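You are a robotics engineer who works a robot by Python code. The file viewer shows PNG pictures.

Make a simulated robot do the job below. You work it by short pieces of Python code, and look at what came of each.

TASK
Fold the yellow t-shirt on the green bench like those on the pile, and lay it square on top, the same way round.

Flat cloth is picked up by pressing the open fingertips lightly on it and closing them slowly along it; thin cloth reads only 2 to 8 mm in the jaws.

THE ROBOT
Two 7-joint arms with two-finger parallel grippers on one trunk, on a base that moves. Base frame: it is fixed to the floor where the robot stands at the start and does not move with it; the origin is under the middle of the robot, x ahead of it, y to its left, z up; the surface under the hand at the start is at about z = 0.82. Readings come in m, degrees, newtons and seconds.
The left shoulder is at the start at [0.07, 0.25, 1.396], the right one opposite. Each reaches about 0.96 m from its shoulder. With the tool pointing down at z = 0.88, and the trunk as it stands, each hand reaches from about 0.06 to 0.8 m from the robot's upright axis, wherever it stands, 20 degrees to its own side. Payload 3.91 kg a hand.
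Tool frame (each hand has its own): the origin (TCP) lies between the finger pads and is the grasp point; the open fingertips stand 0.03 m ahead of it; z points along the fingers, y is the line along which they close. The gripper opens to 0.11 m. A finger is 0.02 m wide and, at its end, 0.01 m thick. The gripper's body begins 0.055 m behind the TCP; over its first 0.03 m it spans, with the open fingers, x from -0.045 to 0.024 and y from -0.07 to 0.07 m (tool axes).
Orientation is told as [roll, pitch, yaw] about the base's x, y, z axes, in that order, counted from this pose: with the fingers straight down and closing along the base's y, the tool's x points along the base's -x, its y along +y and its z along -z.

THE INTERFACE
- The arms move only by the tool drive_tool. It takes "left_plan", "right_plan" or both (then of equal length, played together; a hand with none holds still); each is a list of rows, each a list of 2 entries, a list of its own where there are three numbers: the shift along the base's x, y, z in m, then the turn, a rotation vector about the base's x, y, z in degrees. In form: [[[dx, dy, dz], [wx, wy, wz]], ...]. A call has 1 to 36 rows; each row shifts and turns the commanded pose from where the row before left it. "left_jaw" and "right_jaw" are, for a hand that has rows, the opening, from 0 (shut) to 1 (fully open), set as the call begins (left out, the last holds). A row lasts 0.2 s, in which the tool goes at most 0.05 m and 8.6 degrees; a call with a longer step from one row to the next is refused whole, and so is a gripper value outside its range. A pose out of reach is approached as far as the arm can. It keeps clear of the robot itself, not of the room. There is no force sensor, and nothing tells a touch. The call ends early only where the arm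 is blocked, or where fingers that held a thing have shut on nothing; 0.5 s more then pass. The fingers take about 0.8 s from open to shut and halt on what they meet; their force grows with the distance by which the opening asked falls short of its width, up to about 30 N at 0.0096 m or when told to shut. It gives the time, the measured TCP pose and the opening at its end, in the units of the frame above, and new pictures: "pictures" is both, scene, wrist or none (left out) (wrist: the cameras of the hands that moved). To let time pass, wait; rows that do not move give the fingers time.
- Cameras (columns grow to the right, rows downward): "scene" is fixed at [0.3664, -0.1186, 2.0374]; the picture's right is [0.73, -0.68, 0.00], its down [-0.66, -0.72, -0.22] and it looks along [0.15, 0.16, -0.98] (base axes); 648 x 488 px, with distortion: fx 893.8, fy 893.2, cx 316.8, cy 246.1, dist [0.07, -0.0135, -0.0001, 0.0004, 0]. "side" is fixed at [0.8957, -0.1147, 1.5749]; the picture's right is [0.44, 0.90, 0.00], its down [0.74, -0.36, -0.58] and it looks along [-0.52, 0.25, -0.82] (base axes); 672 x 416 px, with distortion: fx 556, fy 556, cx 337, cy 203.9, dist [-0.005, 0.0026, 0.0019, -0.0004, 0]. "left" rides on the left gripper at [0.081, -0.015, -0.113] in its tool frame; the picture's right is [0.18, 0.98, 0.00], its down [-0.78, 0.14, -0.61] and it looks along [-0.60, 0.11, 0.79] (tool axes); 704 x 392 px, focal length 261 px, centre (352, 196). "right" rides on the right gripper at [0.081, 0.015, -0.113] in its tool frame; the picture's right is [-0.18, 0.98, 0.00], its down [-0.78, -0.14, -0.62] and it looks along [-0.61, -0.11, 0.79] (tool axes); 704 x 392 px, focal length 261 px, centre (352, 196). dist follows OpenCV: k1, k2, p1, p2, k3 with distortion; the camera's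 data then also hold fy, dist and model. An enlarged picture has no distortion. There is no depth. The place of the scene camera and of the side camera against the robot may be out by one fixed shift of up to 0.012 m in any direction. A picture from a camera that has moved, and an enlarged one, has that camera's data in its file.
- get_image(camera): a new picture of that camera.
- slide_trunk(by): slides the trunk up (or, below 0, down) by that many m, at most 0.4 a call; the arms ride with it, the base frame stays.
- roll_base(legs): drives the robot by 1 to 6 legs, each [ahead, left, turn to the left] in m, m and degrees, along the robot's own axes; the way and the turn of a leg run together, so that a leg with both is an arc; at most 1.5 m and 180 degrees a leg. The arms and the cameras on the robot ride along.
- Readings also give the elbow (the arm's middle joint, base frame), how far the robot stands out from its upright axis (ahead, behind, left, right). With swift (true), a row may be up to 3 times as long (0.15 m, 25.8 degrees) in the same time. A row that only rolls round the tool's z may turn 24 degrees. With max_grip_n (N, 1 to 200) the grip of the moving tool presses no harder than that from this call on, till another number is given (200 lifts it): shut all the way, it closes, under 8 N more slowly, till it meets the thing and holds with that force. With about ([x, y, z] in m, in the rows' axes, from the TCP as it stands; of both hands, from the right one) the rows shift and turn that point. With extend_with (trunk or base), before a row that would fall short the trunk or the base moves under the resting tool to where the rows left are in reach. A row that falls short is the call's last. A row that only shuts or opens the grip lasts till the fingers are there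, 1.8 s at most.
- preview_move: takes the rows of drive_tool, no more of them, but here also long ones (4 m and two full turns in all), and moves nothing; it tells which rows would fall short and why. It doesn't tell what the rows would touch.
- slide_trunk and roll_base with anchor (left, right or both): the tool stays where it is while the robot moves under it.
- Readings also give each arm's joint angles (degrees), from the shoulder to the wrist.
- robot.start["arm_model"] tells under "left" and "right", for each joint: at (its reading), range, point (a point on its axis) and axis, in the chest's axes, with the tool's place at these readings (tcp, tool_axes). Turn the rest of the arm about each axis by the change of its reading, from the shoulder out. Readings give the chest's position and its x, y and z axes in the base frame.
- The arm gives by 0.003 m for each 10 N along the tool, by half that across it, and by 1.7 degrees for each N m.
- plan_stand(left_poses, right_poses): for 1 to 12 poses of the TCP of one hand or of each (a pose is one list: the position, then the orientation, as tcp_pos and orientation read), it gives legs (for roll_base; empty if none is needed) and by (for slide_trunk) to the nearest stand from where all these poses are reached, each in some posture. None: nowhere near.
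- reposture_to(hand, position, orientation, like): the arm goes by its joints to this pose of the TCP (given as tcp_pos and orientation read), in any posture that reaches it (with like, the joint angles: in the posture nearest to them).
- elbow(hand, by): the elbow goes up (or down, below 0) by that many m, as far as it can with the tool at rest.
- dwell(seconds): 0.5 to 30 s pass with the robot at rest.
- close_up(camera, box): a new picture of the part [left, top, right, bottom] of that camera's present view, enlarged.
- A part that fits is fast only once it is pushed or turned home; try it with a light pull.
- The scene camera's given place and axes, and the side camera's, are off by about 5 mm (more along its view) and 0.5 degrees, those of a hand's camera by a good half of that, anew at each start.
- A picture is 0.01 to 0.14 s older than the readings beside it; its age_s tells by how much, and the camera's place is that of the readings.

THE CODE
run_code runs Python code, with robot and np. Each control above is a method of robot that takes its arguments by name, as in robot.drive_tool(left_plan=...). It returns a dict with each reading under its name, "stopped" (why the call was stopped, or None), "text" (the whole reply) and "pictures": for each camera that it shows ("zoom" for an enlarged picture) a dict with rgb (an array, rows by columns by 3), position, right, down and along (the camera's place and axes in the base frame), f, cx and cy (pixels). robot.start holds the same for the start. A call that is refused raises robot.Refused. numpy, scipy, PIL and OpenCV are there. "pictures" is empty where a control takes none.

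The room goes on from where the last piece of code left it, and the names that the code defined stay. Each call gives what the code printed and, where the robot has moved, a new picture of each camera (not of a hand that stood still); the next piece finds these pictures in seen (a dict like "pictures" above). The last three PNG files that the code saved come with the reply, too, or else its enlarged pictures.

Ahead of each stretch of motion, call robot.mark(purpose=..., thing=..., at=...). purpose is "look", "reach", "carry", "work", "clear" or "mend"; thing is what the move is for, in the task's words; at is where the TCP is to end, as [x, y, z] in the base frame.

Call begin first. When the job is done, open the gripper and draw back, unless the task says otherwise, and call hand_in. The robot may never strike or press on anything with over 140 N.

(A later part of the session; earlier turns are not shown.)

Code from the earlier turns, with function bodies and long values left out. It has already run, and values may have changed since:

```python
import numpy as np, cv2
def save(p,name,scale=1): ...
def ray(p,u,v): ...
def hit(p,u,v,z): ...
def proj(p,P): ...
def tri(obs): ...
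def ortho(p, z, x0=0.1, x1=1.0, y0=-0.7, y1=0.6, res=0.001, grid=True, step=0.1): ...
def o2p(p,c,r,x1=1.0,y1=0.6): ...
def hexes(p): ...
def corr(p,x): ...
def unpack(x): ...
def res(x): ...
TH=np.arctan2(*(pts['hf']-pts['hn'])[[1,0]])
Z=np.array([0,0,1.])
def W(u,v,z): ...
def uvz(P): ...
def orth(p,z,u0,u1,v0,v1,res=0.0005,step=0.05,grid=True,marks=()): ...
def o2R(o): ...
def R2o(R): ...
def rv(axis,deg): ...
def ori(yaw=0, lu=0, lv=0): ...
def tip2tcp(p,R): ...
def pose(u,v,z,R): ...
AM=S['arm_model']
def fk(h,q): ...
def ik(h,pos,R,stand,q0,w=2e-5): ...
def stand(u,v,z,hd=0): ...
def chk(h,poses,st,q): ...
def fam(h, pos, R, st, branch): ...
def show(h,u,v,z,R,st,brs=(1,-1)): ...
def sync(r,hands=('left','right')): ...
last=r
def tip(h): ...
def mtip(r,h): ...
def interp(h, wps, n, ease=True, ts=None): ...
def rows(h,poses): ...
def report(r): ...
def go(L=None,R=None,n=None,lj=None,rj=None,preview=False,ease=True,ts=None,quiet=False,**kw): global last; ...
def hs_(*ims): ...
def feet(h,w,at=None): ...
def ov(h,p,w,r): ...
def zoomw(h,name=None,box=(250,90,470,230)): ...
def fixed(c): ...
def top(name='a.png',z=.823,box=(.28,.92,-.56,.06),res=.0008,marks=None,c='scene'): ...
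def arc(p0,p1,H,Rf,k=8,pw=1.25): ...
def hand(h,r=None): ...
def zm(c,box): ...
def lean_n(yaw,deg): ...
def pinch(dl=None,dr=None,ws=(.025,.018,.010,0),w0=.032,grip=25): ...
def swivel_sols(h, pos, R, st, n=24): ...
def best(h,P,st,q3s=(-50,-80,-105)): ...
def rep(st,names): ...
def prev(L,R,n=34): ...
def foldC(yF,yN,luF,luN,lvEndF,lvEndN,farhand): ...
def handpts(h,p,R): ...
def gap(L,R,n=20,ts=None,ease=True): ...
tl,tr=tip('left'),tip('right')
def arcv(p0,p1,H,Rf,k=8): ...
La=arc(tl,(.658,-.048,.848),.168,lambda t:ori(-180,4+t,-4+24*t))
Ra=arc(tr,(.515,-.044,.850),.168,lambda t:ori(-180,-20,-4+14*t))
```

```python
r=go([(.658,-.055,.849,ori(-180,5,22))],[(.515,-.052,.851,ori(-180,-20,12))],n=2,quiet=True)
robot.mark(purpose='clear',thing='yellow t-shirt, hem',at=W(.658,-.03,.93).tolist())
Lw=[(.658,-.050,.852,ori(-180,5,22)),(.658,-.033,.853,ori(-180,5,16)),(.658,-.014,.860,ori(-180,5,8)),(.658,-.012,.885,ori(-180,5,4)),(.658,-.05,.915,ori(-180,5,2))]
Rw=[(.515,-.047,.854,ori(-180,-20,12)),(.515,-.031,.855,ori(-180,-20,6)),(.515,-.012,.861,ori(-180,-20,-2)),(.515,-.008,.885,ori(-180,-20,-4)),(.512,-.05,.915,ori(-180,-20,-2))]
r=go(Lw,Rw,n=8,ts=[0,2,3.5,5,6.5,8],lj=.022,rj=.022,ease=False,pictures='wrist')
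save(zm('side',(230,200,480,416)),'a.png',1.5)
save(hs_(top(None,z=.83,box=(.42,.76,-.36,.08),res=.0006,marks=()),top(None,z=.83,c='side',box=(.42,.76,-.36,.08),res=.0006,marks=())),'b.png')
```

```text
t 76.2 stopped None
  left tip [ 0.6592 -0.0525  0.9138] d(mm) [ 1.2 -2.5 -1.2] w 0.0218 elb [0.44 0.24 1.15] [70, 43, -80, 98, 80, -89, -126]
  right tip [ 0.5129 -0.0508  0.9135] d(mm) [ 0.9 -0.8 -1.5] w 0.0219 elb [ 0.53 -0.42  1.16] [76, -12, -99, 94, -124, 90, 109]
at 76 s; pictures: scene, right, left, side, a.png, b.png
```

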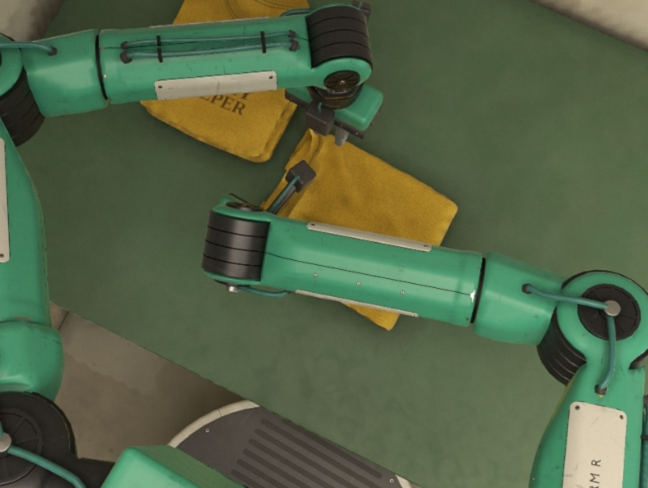

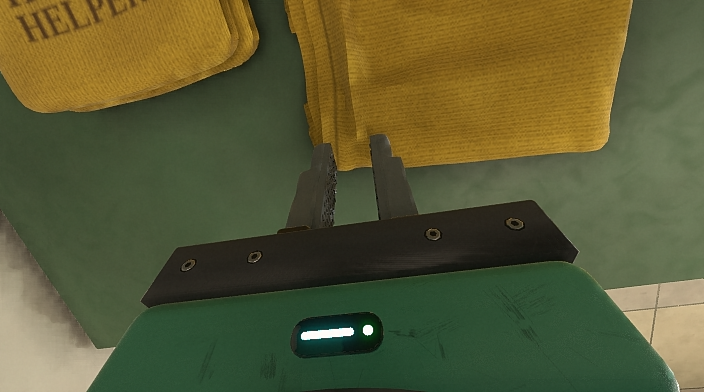

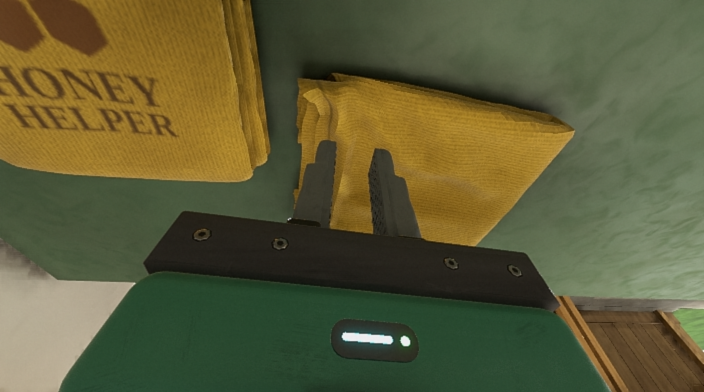

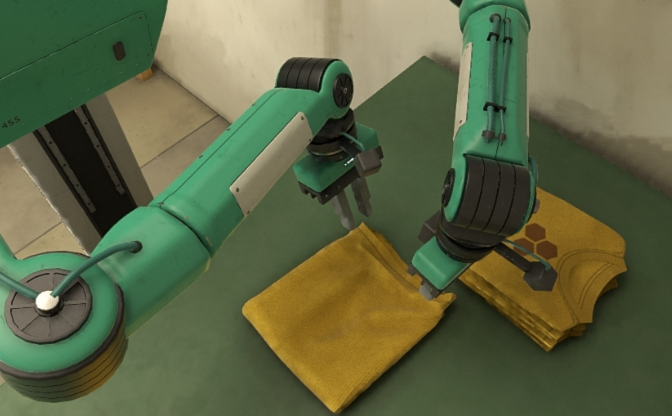

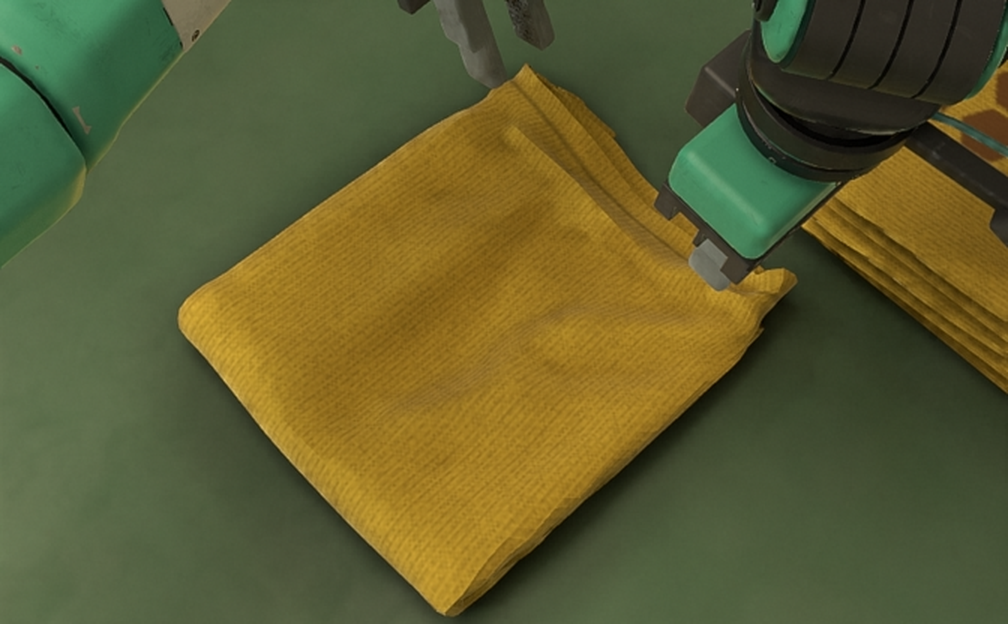

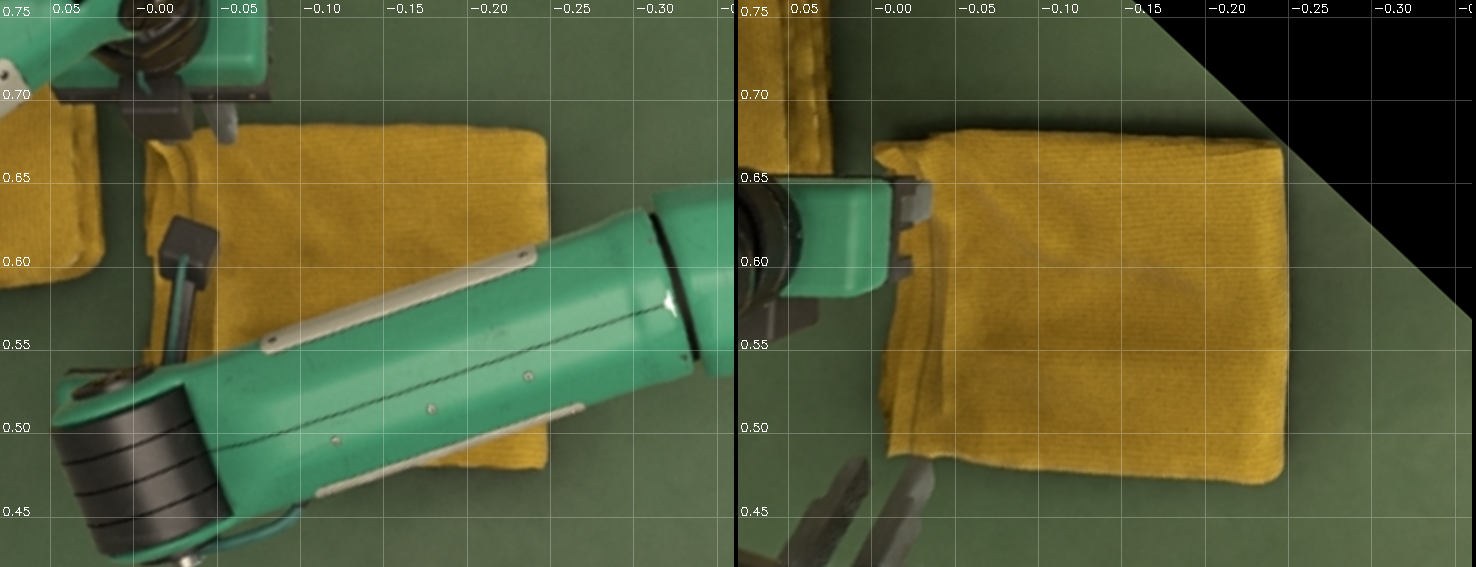

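```python
sd=fixed('side')
print('wall foot',uvz(hit(sd,158,64,0)),uvz(hit(sd,283,163,0)))
def pair(c,psi,z,sp,lean,luL=4,luR=-20):
    e1=np.array([np.cos(np.radians(psi)),np.sin(np.radians(psi))]); Q=rv(Z,psi)
    l=np.array(c)+e1*sp/2; q=np.array(c)-e1*sp/2
    return (*l,z,Q@ori(-180,luL,lean)),(*q,z+.002,Q@ori(-180,luR,lean))
def elb(h,P,st):
    cp,cR=st; sh=uvz(cp+cR@np.array(AM[h]['point'][1])); u,v,z,R=P; wr=uvz(W(u,v,z)-.22*R[:,2])
    d=np.linalg.norm(wr-sh)
    if d>.77: return d,None
    a=(.4005**2-.3705**2+d*d)/(2*d); rr=np.sqrt(.4005**2-a*a); n=(wr-sh)/d; o=np.array([0,1.,0])-n*n[1]; o/=np.linalg.norm(o)
    return round(d,3),(sh+a*n+rr*o).round(2)
PSI=94.5; PC=np.array([.703,.128]); AX=np.array([np.cos(np.radians(4.5)),np.sin(np.radians(4.5))])
def onp(s): return PC+AX*s
path=[pair((.58,-.23),0,.826,.15,-5),pair((.58,-.05),5,1.1,.15,5),pair((.68,.04),50,1.12,.15,18),pair(onp(.13),PSI,1.1,.15,30,0,-24),pair(onp(.02),PSI,1.0,.15,30,0,-24),pair(onp(-.1),PSI,.9,.15,30,0,-24),pair(onp(-.14),PSI,.92,.15,15,0,-24)]
for a in[(.082,-.268,1.255,0),(.082,-.34,1.255,20),(.10,-.35,1.255,22),(.09,-.33,1.255,15)]:
    st=stand(*a); print(a)
    for l,q in path:
        o,d=best('right',q,st,(-80,)); o2,d2=best('left',l,st,(-80,))
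        print('  ',np.round(l[:3],2),elb('left',l,st),[(round(m),qq) for m,qq,e in o2] if o2 else None,'R %.3f'%d,[(round(m),qq) for m,qq,e in o] if o else None)
```

```text
wall foot [-1.0319  0.3355  0.    ] [-0.2584  0.3719 -0.    ]
(0.082, -0.268, 1.255, 0)
   [ 0.65 -0.23  0.83] (np.float64(0.61), array([0.51, 0.08, 1.11])) [(21, [61, 16, -80, 81, 64, -94, -116])] R 0.450 [(9, [42, 16, -80, 115, -155, 97, 86])]
   [ 0.65 -0.04  1.1 ] (np.float64(0.525), array([0.43, 0.26, 1.29])) [(18, [89, 47, -80, 100, 97, -97, -121])] R 0.553 [(5, [86, -15, -80, 94, -112, 110, 98])]
   [0.73 0.1  1.12] (np.float64(0.571), array([0.36, 0.32, 1.28])) [(32, [90, 60, -80, 91, 97, -83, -100])] R 0.623 [(9, [89, -14, -80, 78, -119, 96, 35])]
   [0.83 0.21 1.1 ] (np.float64(0.613), array([0.36, 0.32, 1.27])) [(45, [87, 59, -80, 81, 74, -70, -63])] R 0.770 None
   [0.72 0.2  1.  ] (np.float64(0.512), array([0.28, 0.36, 1.24])) [(41, [73, 73, -80, 103, 66, -61, -51])] R 0.687 [(7, [74, -16, -80, 60, -129, 61, -23])]
   [0.6  0.19 0.9 ] (np.float64(0.431), array([0.2 , 0.38, 1.23])) [(26, [55, 84, -80, 118, 49, -49, -35])] R 0.621 [(11, [55, -12, -80, 79, -151, 69, -13])]
   [0.56 0.19 0.92] (np.float64(0.427), array([0.2 , 0.38, 1.24])) [(25, [61, 85, -80, 119, 68, -64, -46])] R 0.617 [(11, [60, -12, -80, 80, -133, 73, -11])]
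(0.082, -0.34, 1.255, 20)
   [ 0.65 -0.23  0.83] (np.float64(0.669), array([0.42, 0.01, 1.13])) [(21, [62, -2, -80, 66, 59, -94, -134])] R 0.427 [(11, [43, 25, -80, 119, -153, 100, 104])]
   [ 0.65 -0.04  1.1 ] (np.float64(0.617), array([0.36, 0.18, 1.29])) [(16, [89, 23, -80, 80, 94, -99, -138])] R 0.548 [(3, [87, -4, -80, 95, -109, 112, 108])]
   [0.73 0.1  1.12] (np.float64(0.676), array([0.32, 0.21, 1.29])) [(29, [91, 31, -80, 64, 98, -86, -117])] R 0.606 [(15, [89, -1, -80, 83, -119, 100, 45])]
   [0.83 0.21 1.1 ] (np.float64(0.72), array([0.35, 0.19, 1.27])) [(46, [89, 26, -80, 48, 80, -67, -84])] R 0.733 [(18, [88, -5, -80, 42, -113, 60, -31])]
   [0.72 0.2  1.  ] (np.float64(0.62), array([0.25, 0.27, 1.23])) [(54, [78, 44, -80, 79, 71, -61, -69])] R 0.658 [(24, [75, 1, -80, 69, -132, 65, -10])]
   [0.6  0.19 0.9 ] (np.float64(0.534), array([0.16, 0.3 , 1.22])) [(46, [64, 58, -80, 98, 59, -54, -59])] R 0.605 [(12, [60, 1, -80, 83, -152, 72, 1])]
   [0.56 0.19 0.92] (np.float64(0.534), array([0.16, 0.3 , 1.23])) [(45, [69, 57, -80, 98, 71, -70, -63])] R 0.599 [(24, [64, 1, -80, 84, -133, 73, 3])]
(0.1, -0.35, 1.255, 22)
   [ 0.65 -0.23  0.83] (np.float64(0.658), array([0.43, 0.02, 1.13])) [(20, [60, -2, -80, 69, 58, -95, -133])] R 0.419 [(9, [41, 24, -80, 120, -155, 102, 107])]
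   [ 0.65 -0.04  1.1 ] (np.float64(0.609), array([0.36, 0.18, 1.29])) [(16, [89, 23, -80, 82, 95, -99, -138])] R 0.544 [(2, [87, -4, -80, 96, -108, 113, 111])]
   [0.73 0.1  1.12] (np.float64(0.671), array([0.32, 0.21, 1.29])) [(29, [91, 30, -80, 65, 98, -86, -118])] R 0.597 [(13, [89, 0, -80, 84, -119, 102, 48])]
   [0.83 0.21 1.1 ] (np.float64(0.717), array([0.35, 0.19, 1.27])) [(47, [89, 26, -80, 49, 80, -67, -84])] R 0.719 [(21, [87, -2, -80, 48, -116, 62, -26])]
   [0.72 0.2  1.  ] (np.float64(0.617), array([0.25, 0.26, 1.23])) [(54, [77, 44, -80, 80, 71, -61, -70])] R 0.646 [(26, [75, 3, -80, 72, -134, 67, -7])]
   [0.6  0.19 0.9 ] (np.float64(0.532), array([0.16, 0.29, 1.22])) [(45, [64, 58, -80, 99, 60, -53, -60])] R 0.597 [(11, [59, 1, -80, 84, -153, 74, 3])]
   [0.56 0.19 0.92] (np.float64(0.532), array([0.16, 0.29, 1.23])) [(45, [69, 57, -80, 99, 71, -70, -65])] R 0.591 [(25, [64, 2, -80, 86, -134, 74, 6])]
(0.09, -0.33, 1.255, 15)
   [ 0.65 -0.23  0.83] (np.float64(0.644), array([0.45, 0.04, 1.12])) [(20, [61, 4, -80, 73, 61, -95, -128])] R 0.434 [(9, [42, 21, -80, 118, -155, 100, 100])]
   [ 0.65 -0.04  1.1 ] (np.float64(0.586), array([0.38, 0.2 , 1.29])) [(16, [89, 31, -80, 87, 95, -99, -133])] R 0.554 [(3, [87, -8, -80, 94, -110, 112, 106])]
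   [0.73 0.1  1.12] (np.float64(0.643), array([0.33, 0.25, 1.29])) [(30, [91, 40, -80, 73, 98, -85, -112])] R 0.613 [(16, [89, -6, -80, 81, -119, 99, 43])]
   [0.83 0.21 1.1 ] (np.float64(0.688), array([0.35, 0.23, 1.27])) [(47, [88, 37, -80, 60, 78, -68, -77])] R 0.742 [(11, [88, -12, -80, 37, -112, 59, -34])]
   [0.72 0.2  1.  ] (np.float64(0.588), array([0.25, 0.29, 1.23])) [(54, [76, 53, -80, 87, 70, -61, -64])] R 0.666 [(19, [75, -4, -80, 66, -132, 65, -13])]
   [0.6  0.19 0.9 ] (np.float64(0.504), array([0.17, 0.32, 1.22])) [(40, [62, 66, -80, 104, 58, -52, -54])] R 0.612 [(12, [58, -4, -80, 81, -152, 71, -2])]
   [0.56 0.19 0.92] (np.float64(0.503), array([0.17, 0.32, 1.23])) [(39, [67, 66, -80, 105, 71, -69, -60])] R 0.606 [(19, [63, -4, -80, 82, -133, 73, 0])]
at 76 s; pictures: none, as the robot has not moved
```

```python
robot.mark(purpose='reach',thing='folded yellow t-shirt, fold end',at=W(.655,-.232,.86).tolist())
Lw=[(.657,-.15,.91,ori(-180,4,-3)),(.655,-.232,.875,ori(-180,4,-8))]; Rw=[(.508,-.15,.91,ori(-180,-20,-4)),(.505,-.232,.877,ori(-180,-20,-8))]
r=go(Lw,Rw,n=7,ts=[0,1,2],lj=.042,rj=.042)
b=np.array(r['robot x, y, heading']); tgt=W(.09,-.35,0)[:2]-b[:2]; th=np.radians(np.degrees(TH)+21-b[2])
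c,s=np.cos(np.radians(b[2])),np.sin(np.radians(b[2])); tl=np.array([[c,s],[-s,c]])@tgt
M=np.array([[np.sin(th),-(1-np.cos(th))],[1-np.cos(th),np.sin(th)]])/th
leg=np.linalg.solve(M,tl); print(leg,np.degrees(th))
r=robot.roll_base(legs=[[float(leg[0]),float(leg[1]),float(np.degrees(th))]],anchor='both'); print(r['text']); report(r)
b=r['robot x, y, heading']; print(uvz([b[0],b[1],0]),b[2]-np.degrees(TH))
```

```text
t 78.7 stopped None
  left tip [ 0.6556 -0.2332  0.8746] d(mm) [ 0.6 -1.2 -0.4] w 0.0418 elb [0.52 0.08 1.13] [71, 17, -87, 86, 73, -94, -111]
  right tip [ 0.5064 -0.2329  0.8765] d(mm) [ 1.4 -0.9 -0.5] w 0.0419 elb [ 0.52 -0.62  1.14] [73, 17, -105, 121, -136, 82, 112]
[-0.0072 -0.083 ] 20.91296705225564
t: 82.1
left_tcp_pos: [0.6997, -0.0282, 0.9042]
left_orientation: [-7.9, -4.3, -161.8]
left_grip_width: 0.0418
left_joint angles: [72.5, -0.8, -90.4, 72.1, 72.0, -93.3, -126.4]
left_elbow: [0.4072, 0.1491, 1.1361]
right_tcp_pos: [0.5458, -0.0762, 0.9032]
right_orientation: [-8.3, 19.6, -164.9]
right_grip_width: 0.0419
right_joint angles: [71.6, 24.3, -103.4, 125.3, -136.7, 88.9, 127.6]
right_elbow: [0.7681, -0.3572, 1.134]
trunk travel left (down, up): [-0.691, 0.249]
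robot x, y, heading: [0.1946, -0.3057, 38.4]
stands out: [0.68, 0.29, 0.31, 0.47]
chest position: [0.1961, -0.3041, 1.2558]
chest axes: [[0.7861, 0.6181, -0.0042], [-0.6181, 0.7861, 0.0011], [0.004, 0.0017, 1.0]]
t 82.1 stopped None
  left tip [ 0.6561 -0.2345  0.8746] d(mm) [ 1.1 -2.5 -0.4] w 0.0418 elb [0.43 0.02 1.14] [72, -1, -90, 72, 72, -93, -126]
  right tip [ 0.5073 -0.2339  0.8752] d(mm) [ 2.3 -1.9 -1.8] w 0.0419 elb [ 0.62 -0.57  1.13] [72, 24, -103, 125, -137, 89, 128]
[ 0.093  -0.3503  0.    ] 20.787032947744358
at 82 s; pictures: scene, right, left, side
```

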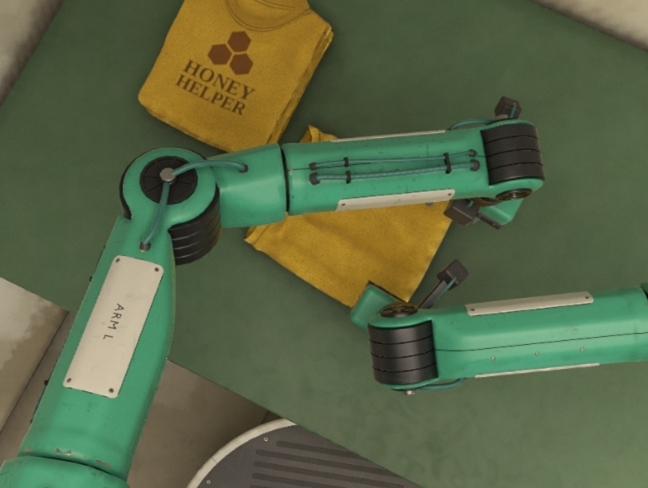

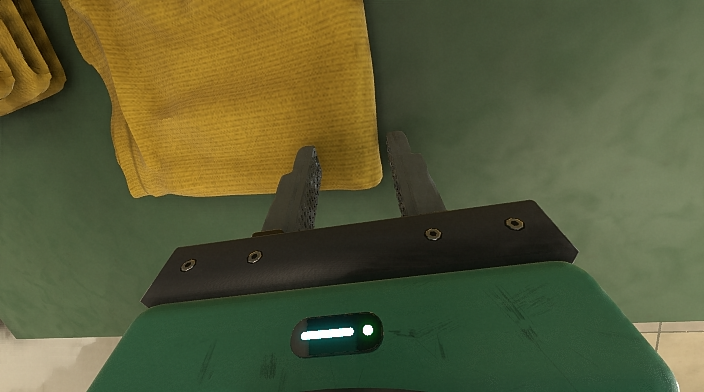

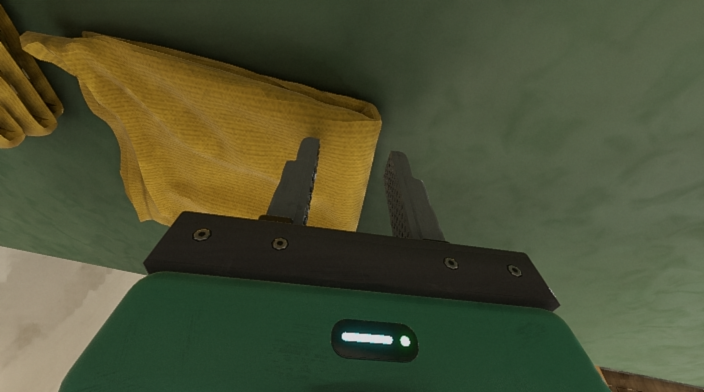

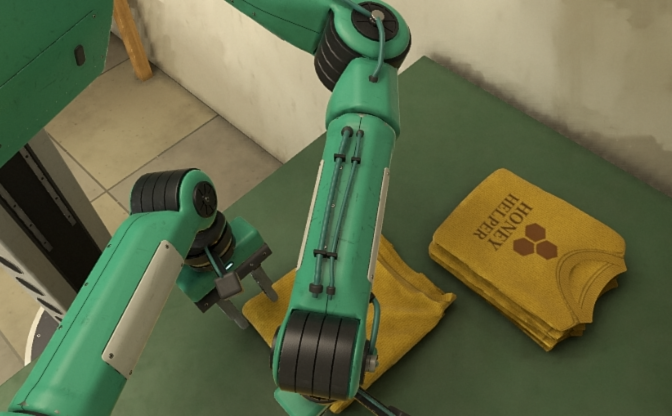

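```python
sync(r); REF={'side':fixed('side'),'scene':fixed('scene')}
f=feet('left',.042)+feet('right',.042)
save(hs_(orth(hand('left'),.832,.57,.72,-.30,-.16,res=.0003,marks=f,step=.02),orth(hand('right'),.832,.44,.59,-.30,-.16,res=.0003,marks=f,step=.02)),'a.png')
def pairs(lst):
    a=[pair(*x) for x in lst]; return [p[0] for p in a],[p[1] for p in a]
full=[((.58,-.232),0,.826,.15,-8),((.58,-.17),0,.93,.15,-4),((.585,-.09),6,1.05,.15,0),((.62,-.03),25,1.11,.15,8),((.72,.06),60,1.12,.15,20,2,-22),(onp(.135),PSI,1.10,.15,30,0,-24),(onp(.06),PSI,1.05,.15,30,0,-24),(onp(-.03),PSI,.96,.15,30,0,-24),(onp(-.1),PSI,.9,.15,32,0,-24),(onp(-.14),PSI,.92,.15,18,0,-24)]
Lw,Rw=pairs(full); print(prev(Lw,Rw,36)); print(gap(Lw,Rw,n=30,ts=np.arange(11)))
```

```text
every row is in reach
[0.044 0.044 0.044 0.044 0.044 0.044 0.044 0.044 0.044 0.044 0.044 0.044 0.044 0.043 0.044 0.041 0.044 0.045 0.045 0.045 0.045 0.045 0.045 0.045 0.045 0.045
 0.045 0.045 0.045 0.045]
at 82 s; pictures: scene, side, a.png
```

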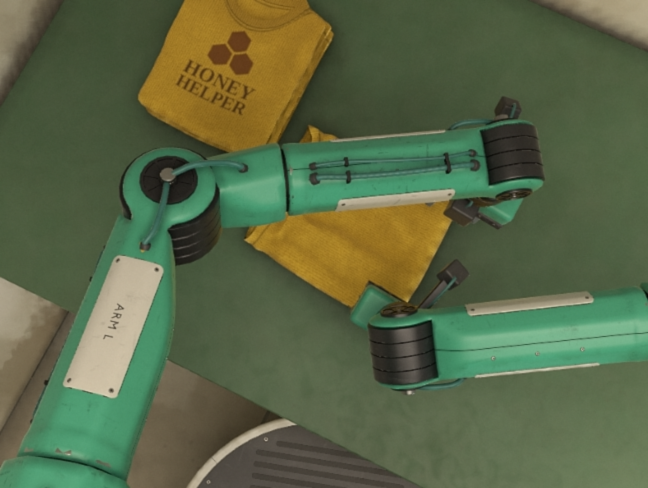

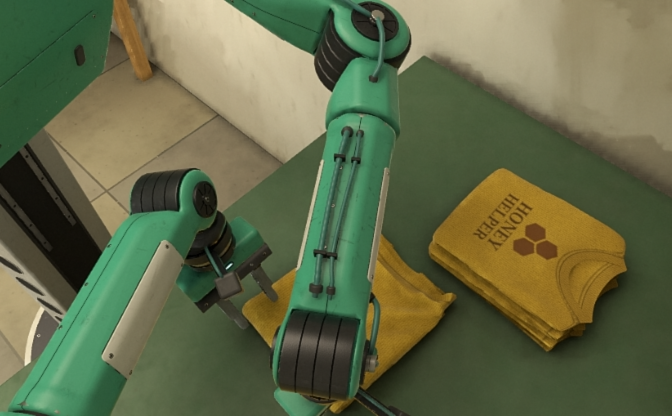

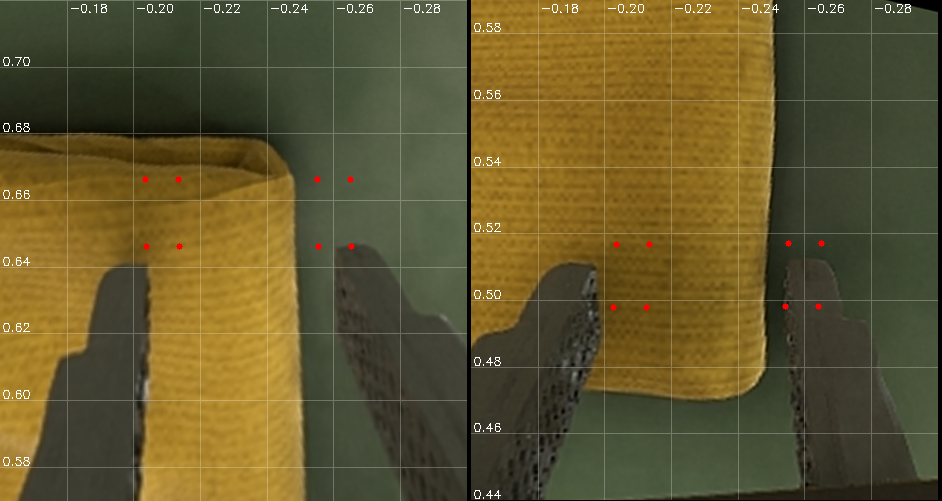

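```python
r=go([(.654,-.232,.8265,ori(-180,4,-8))],[(.505,-.232,.827,ori(-180,-20,-8))],n=4,pictures='wrist')
save(hs_(zoomw('left'),zoomw('right')),'a.png')
```

```text
t 83.4 stopped None
  left tip [ 0.6536 -0.2318  0.8293] d(mm) [-0.4  0.2  2.8] w 0.0421 elb [0.43 0.01 1.11] [69, -1, -93, 69, 69, -90, -127]
  right tip [ 0.5047 -0.2315  0.8295] d(mm) [-0.3  0.5  2.5] w 0.0419 elb [ 0.61 -0.57  1.11] [67, 24, -106, 121, -143, 86, 128]
at 85 s; pictures: scene, right, left, side, a.png
```

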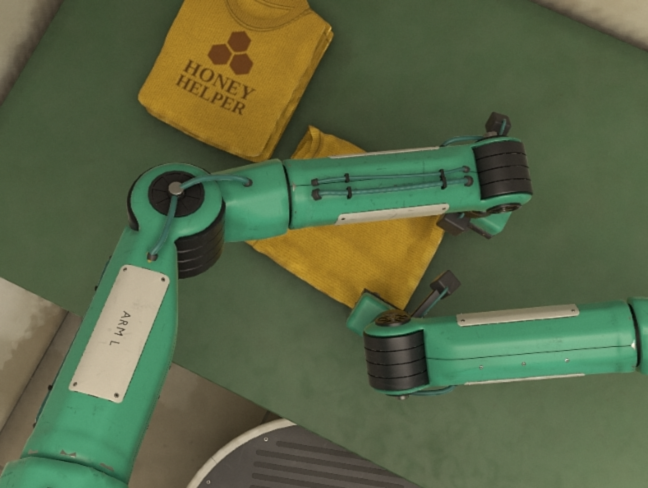

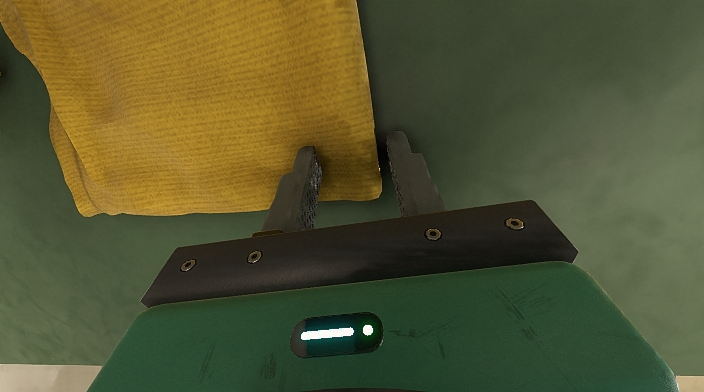

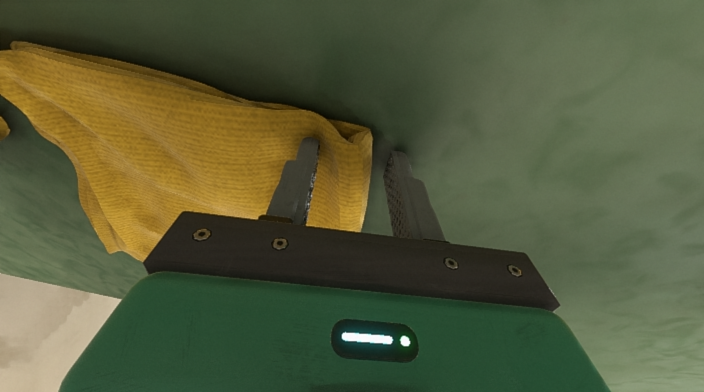

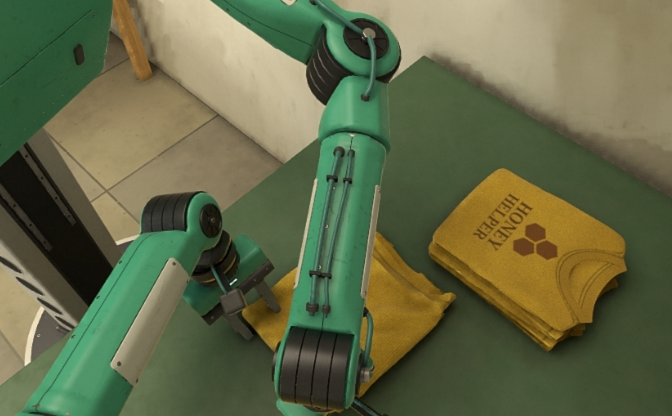

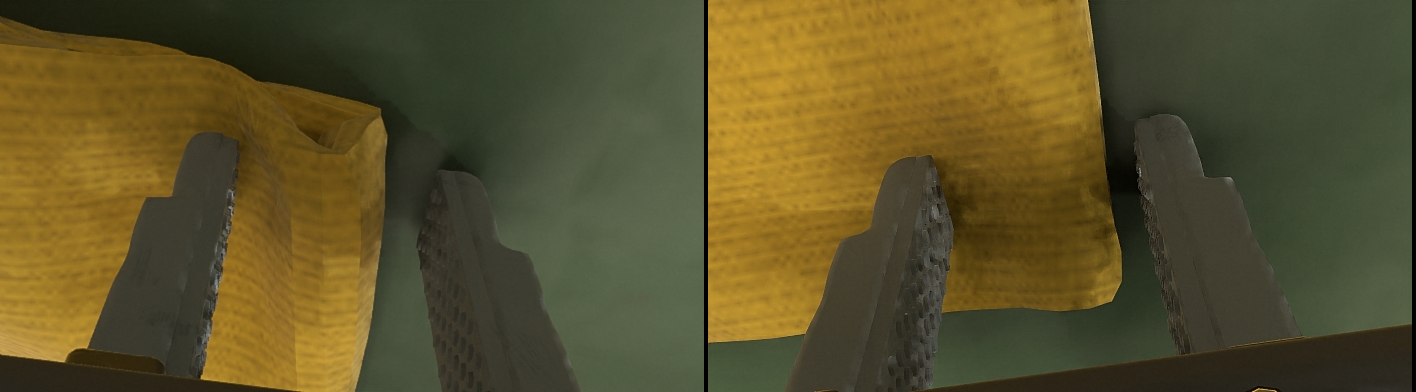

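```python
robot.mark(purpose='work',thing='folded yellow t-shirt, pinch the fold end',at=W(.654,-.217,.858).tolist())
r=pinch((0,.016,0),(0,.016,0),ws=(.033,.024,.015,0),w0=.042)
save(hs_(zoomw('left'),zoomw('right')),'a.png')
```

```text
85.6 0.033 [(0.0314, 3.3), (0.033, 2.9)]
86.7 0.024 [(0.0243, 3.6), (0.0238, 3.5)]
87.7 0.015 [(0.0168, 4.4), (0.0155, 4.1)]
89.1 0 [(0.0083, 4.6), (0.0078, 4.3)]
at 89 s; pictures: scene, right, left, side, a.png
```

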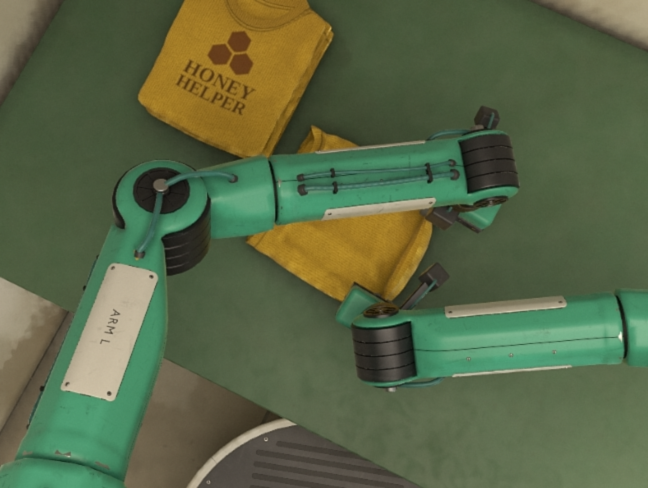

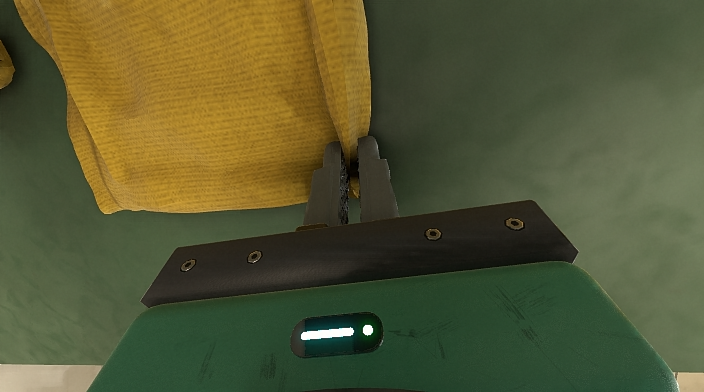

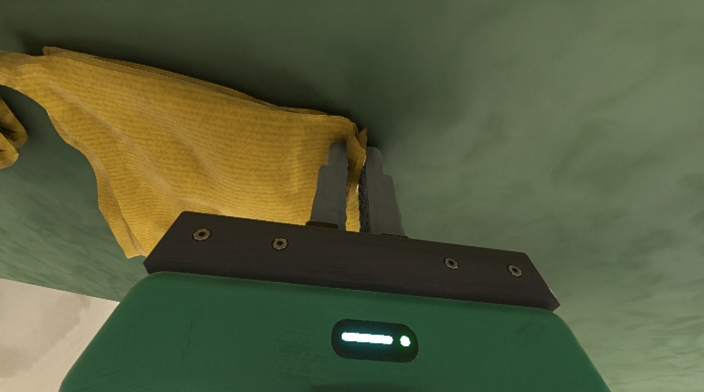

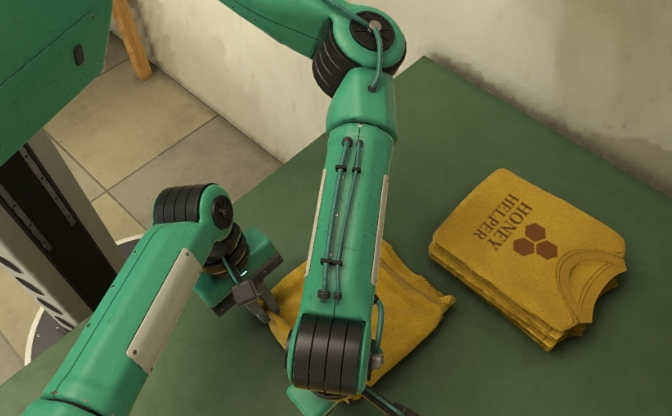

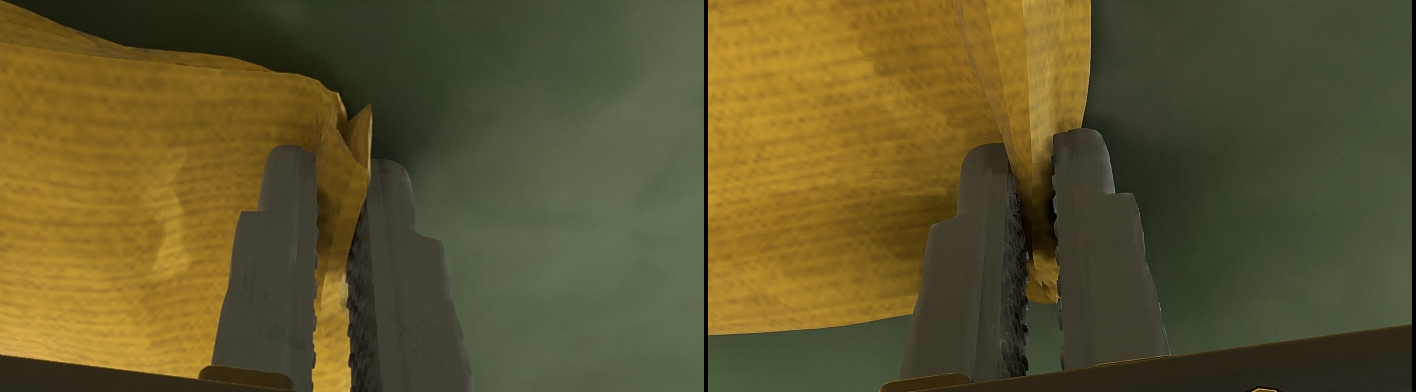

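```python
robot.mark(purpose='carry',thing='folded yellow t-shirt, onto the pile',at=W(.61,.125,.925).tolist())
Lw,Rw=pairs([((.5795,-.195),0,.885,.149,-6),((.58,-.15),0,.97,.149,-3),((.585,-.10),3,1.05,.149,0),((.605,-.07),14,1.10,.149,4),((.645,-.04),34,1.122,.149,10,3,-21)])
r=go(Lw,Rw,n=18,pictures='wrist')
save(zm('side',(230,60,560,416)),'a.png',1.5)
```

```text
t 93.8 stopped None
  left tip [0.706  0.0033 1.1224] d(mm) [-0.7  1.7  0.4] w 0.0078 elb [0.36 0.18 1.24] [86, 25, -70, 74, 89, -99, -118]
  right tip [ 0.5818 -0.0797  1.1244] d(mm) [-1.4  2.   0.4] w 0.007 elb [ 0.62 -0.45  1.32] [100, 7, -89, 99, -103, 96, 77]
at 95 s; pictures: scene, right, left, side, a.png
```

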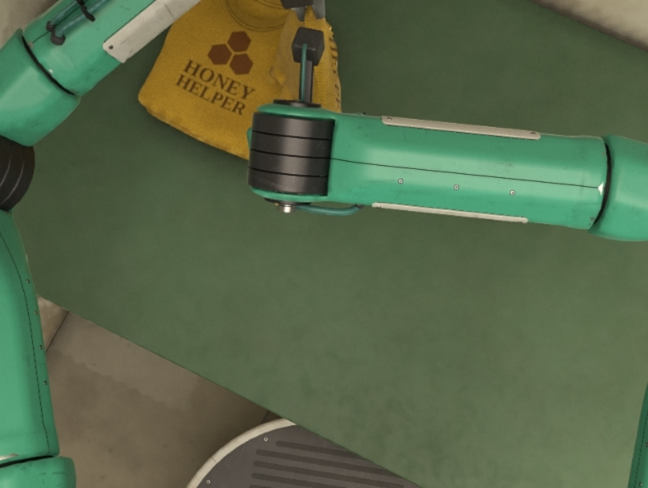

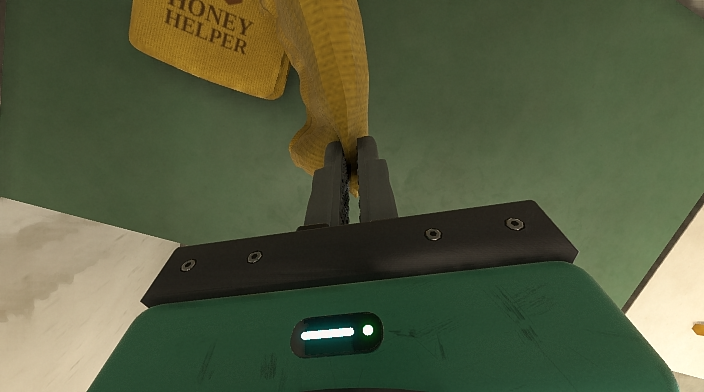

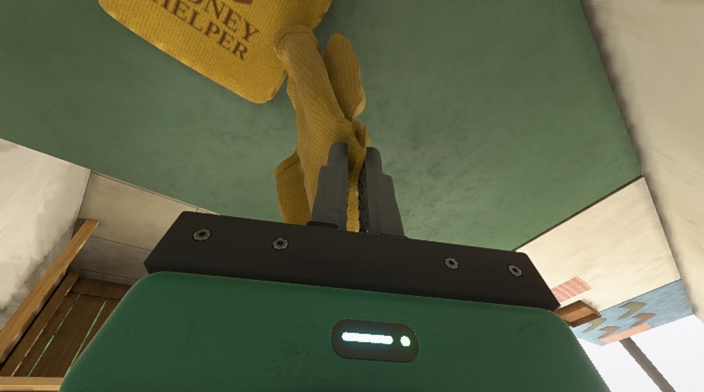

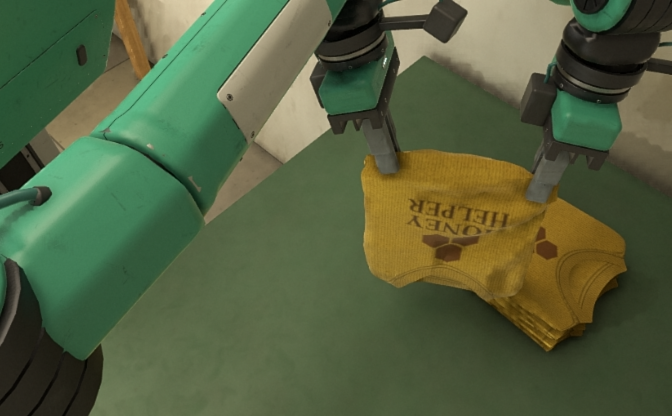

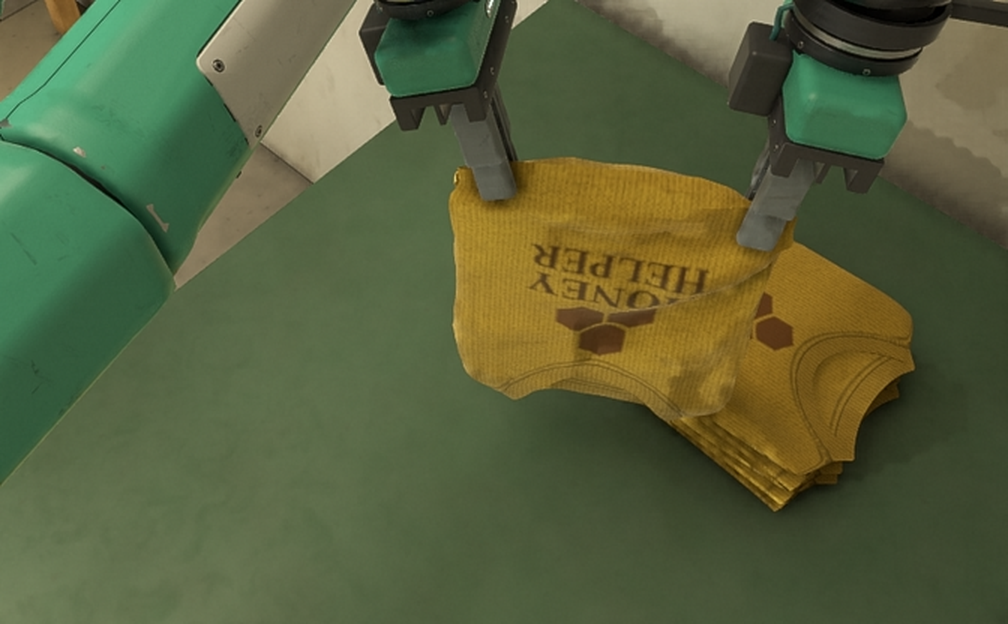

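```python
A=zm('left',(230,0,450,240)); B=zm('right',(230,0,450,210)); Cc=zm('side',(345,130,575,320))
save(A,'a.png',1.6); save(B,'b.png',1.6); save(Cc,'c.png',1.6)
# predicted vertical hang
tl,tr=tip('left'),tip('right'); e=(tl-tr); e[2]=0; e/=np.linalg.norm(e); n2=np.array([-e[1],e[0],0])
for nm,p in(('left',A),('right',B),('side',Cc)):
    print(nm,[ (proj(p,W(*(t+e*s-np.array([0,0,.21]))))*1.6).round().tolist() for t,s in((tl,.025),(tr,-.025))])
```

```text
left [[530.0, 104.0], [494.0, 463.0]]
right [[471.0, -28.0], [562.0, 459.0]]
side [[701.0, 552.0], [185.0, 447.0]]
at 100 s; pictures: a.png, b.png, c.png
```

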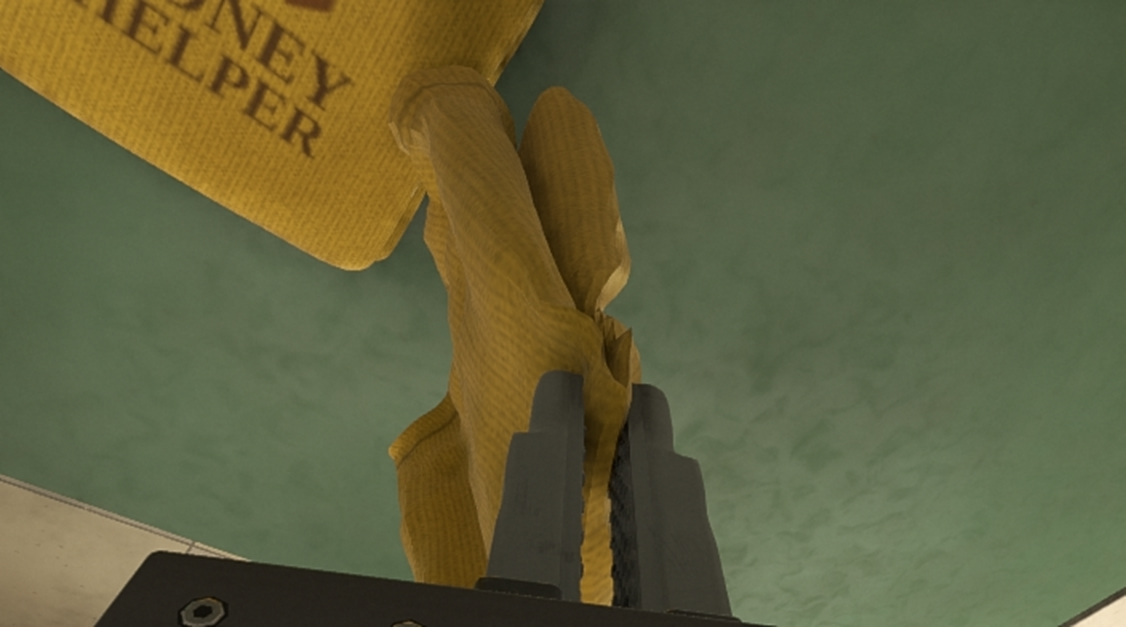

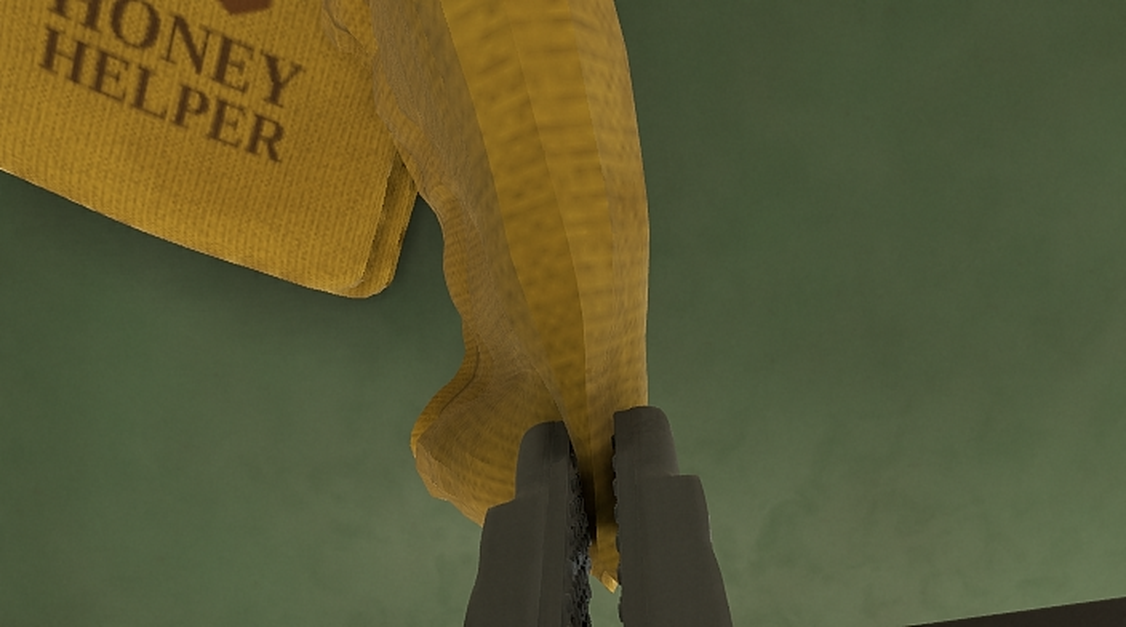

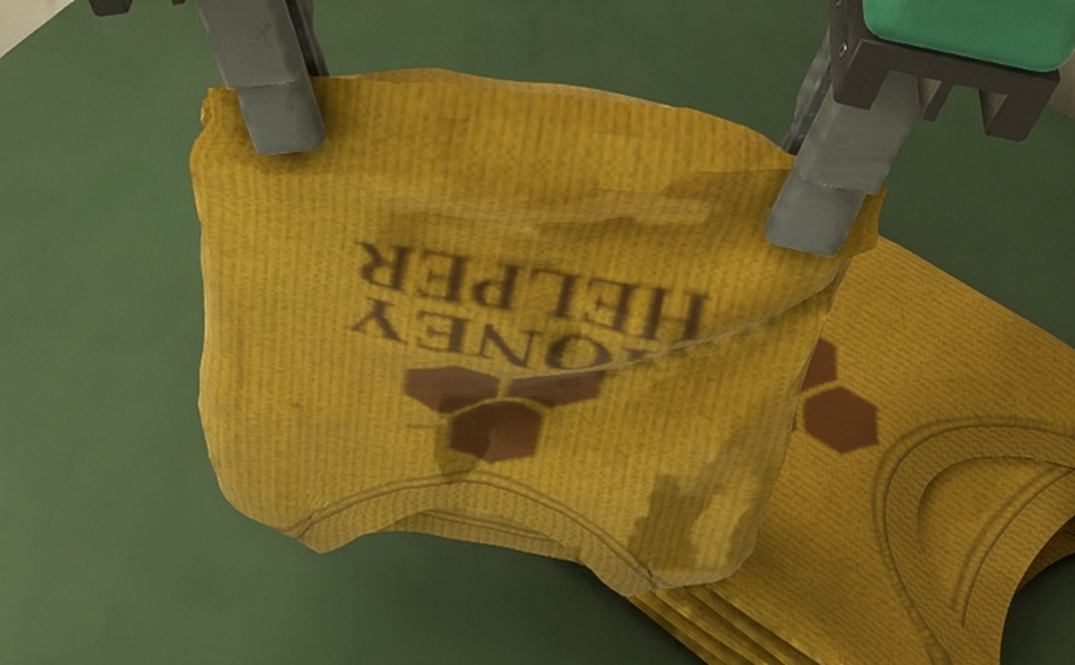

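```python
Lw,Rw=pairs([((.72,.04),62,1.125,.149,20,2,-22),((.80,.115),86,1.12,.149,32,0,-24),(onp(.145),PSI,1.108,.149,38,0,-24)])
go(Lw,Rw,n=16,preview=True)
r=go(Lw,Rw,n=16,pictures='wrist')
save(zm('side',(400,140,672,416)),'a.png',1.5)
```

```text
16 rows: every row is in reach
t 107.8 stopped None
  left tip [0.8419 0.216  1.1075] d(mm) [ 0.2  2.4 -0.5] w 0.0074 elb [0.34 0.2  1.21] [82, 29, -66, 56, 68, -65, -82]
  right tip [0.852  0.0681 1.1093] d(mm) [-1.4  3.  -0.7] w 0.0067 elb [ 0.6  -0.38  1.28] [94, -3, -95, 50, -112, 53, -20]
at 109 s; pictures: scene, right, left, side, a.png
```

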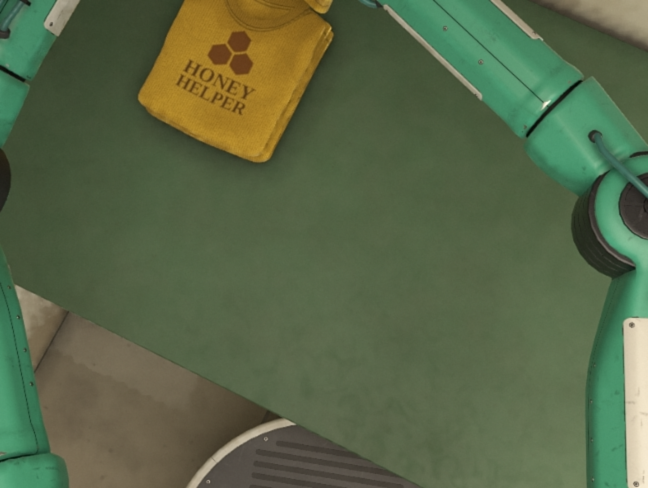

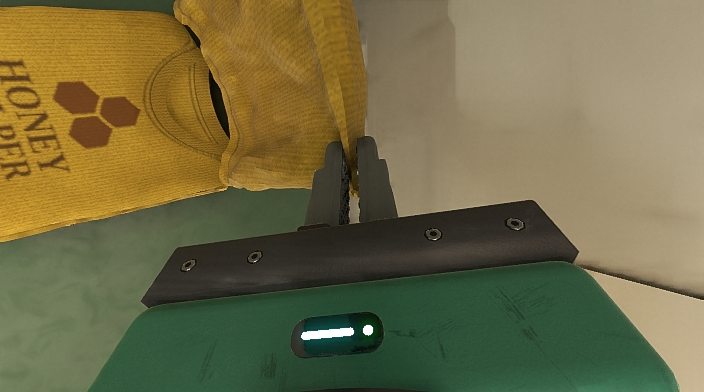

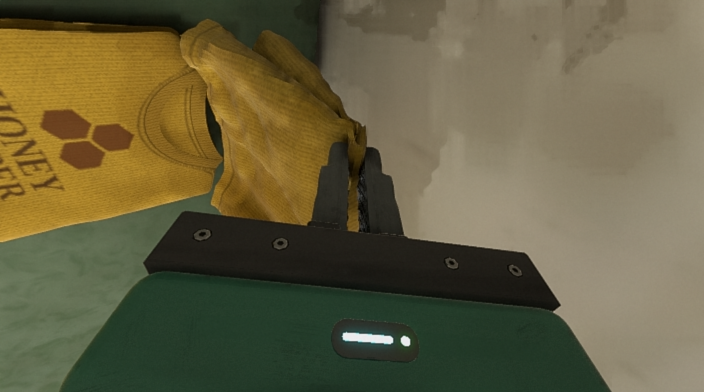

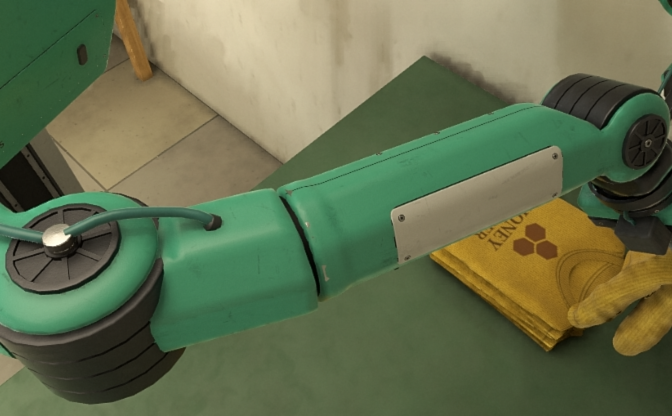

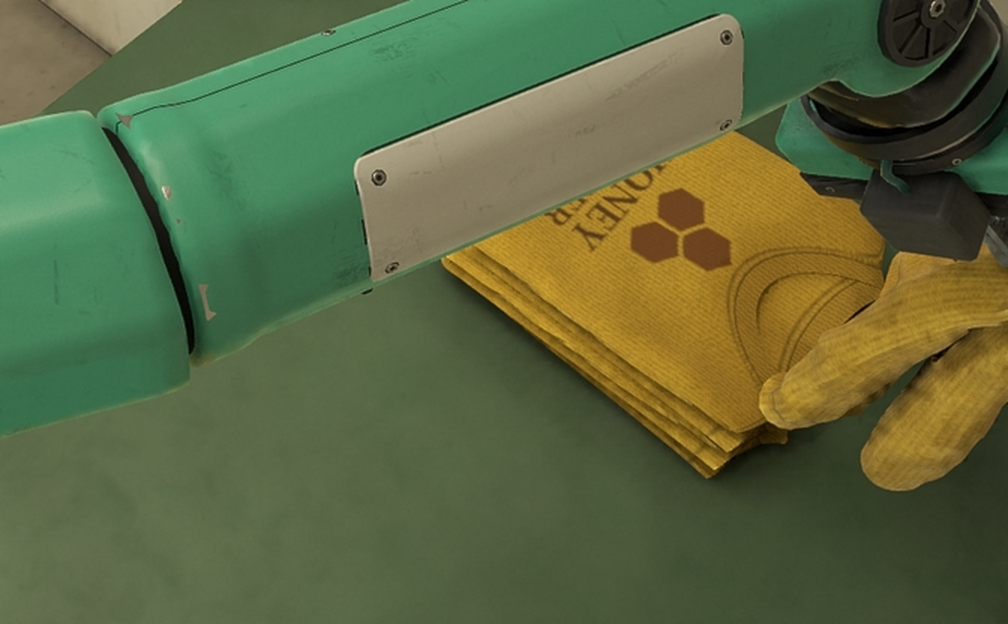

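```python
report(last)
A=zm('left',(130,0,400,240)); B=zm('right',(130,0,400,220)); Cc=zm('side',(530,220,672,380)); D=zm('scene',(240,0,380,70))
save(A,'a.png',1.5); save(B,'b.png',1.5); save(hs_(Cc['rgb'],D['rgb']),'c.png')
```

```text
t 107.8 stopped None
  left tip [0.8419 0.216  1.1075] d(mm) [ 0.2  2.4 -0.5] w 0.0074 elb [0.34 0.2  1.21] [82, 29, -66, 56, 68, -65, -82]
  right tip [0.852  0.0681 1.1093] d(mm) [-1.4  3.  -0.7] w 0.0067 elb [ 0.6  -0.38  1.28] [94, -3, -95, 50, -112, 53, -20]
at 109 s; pictures: a.png, b.png, c.png
```

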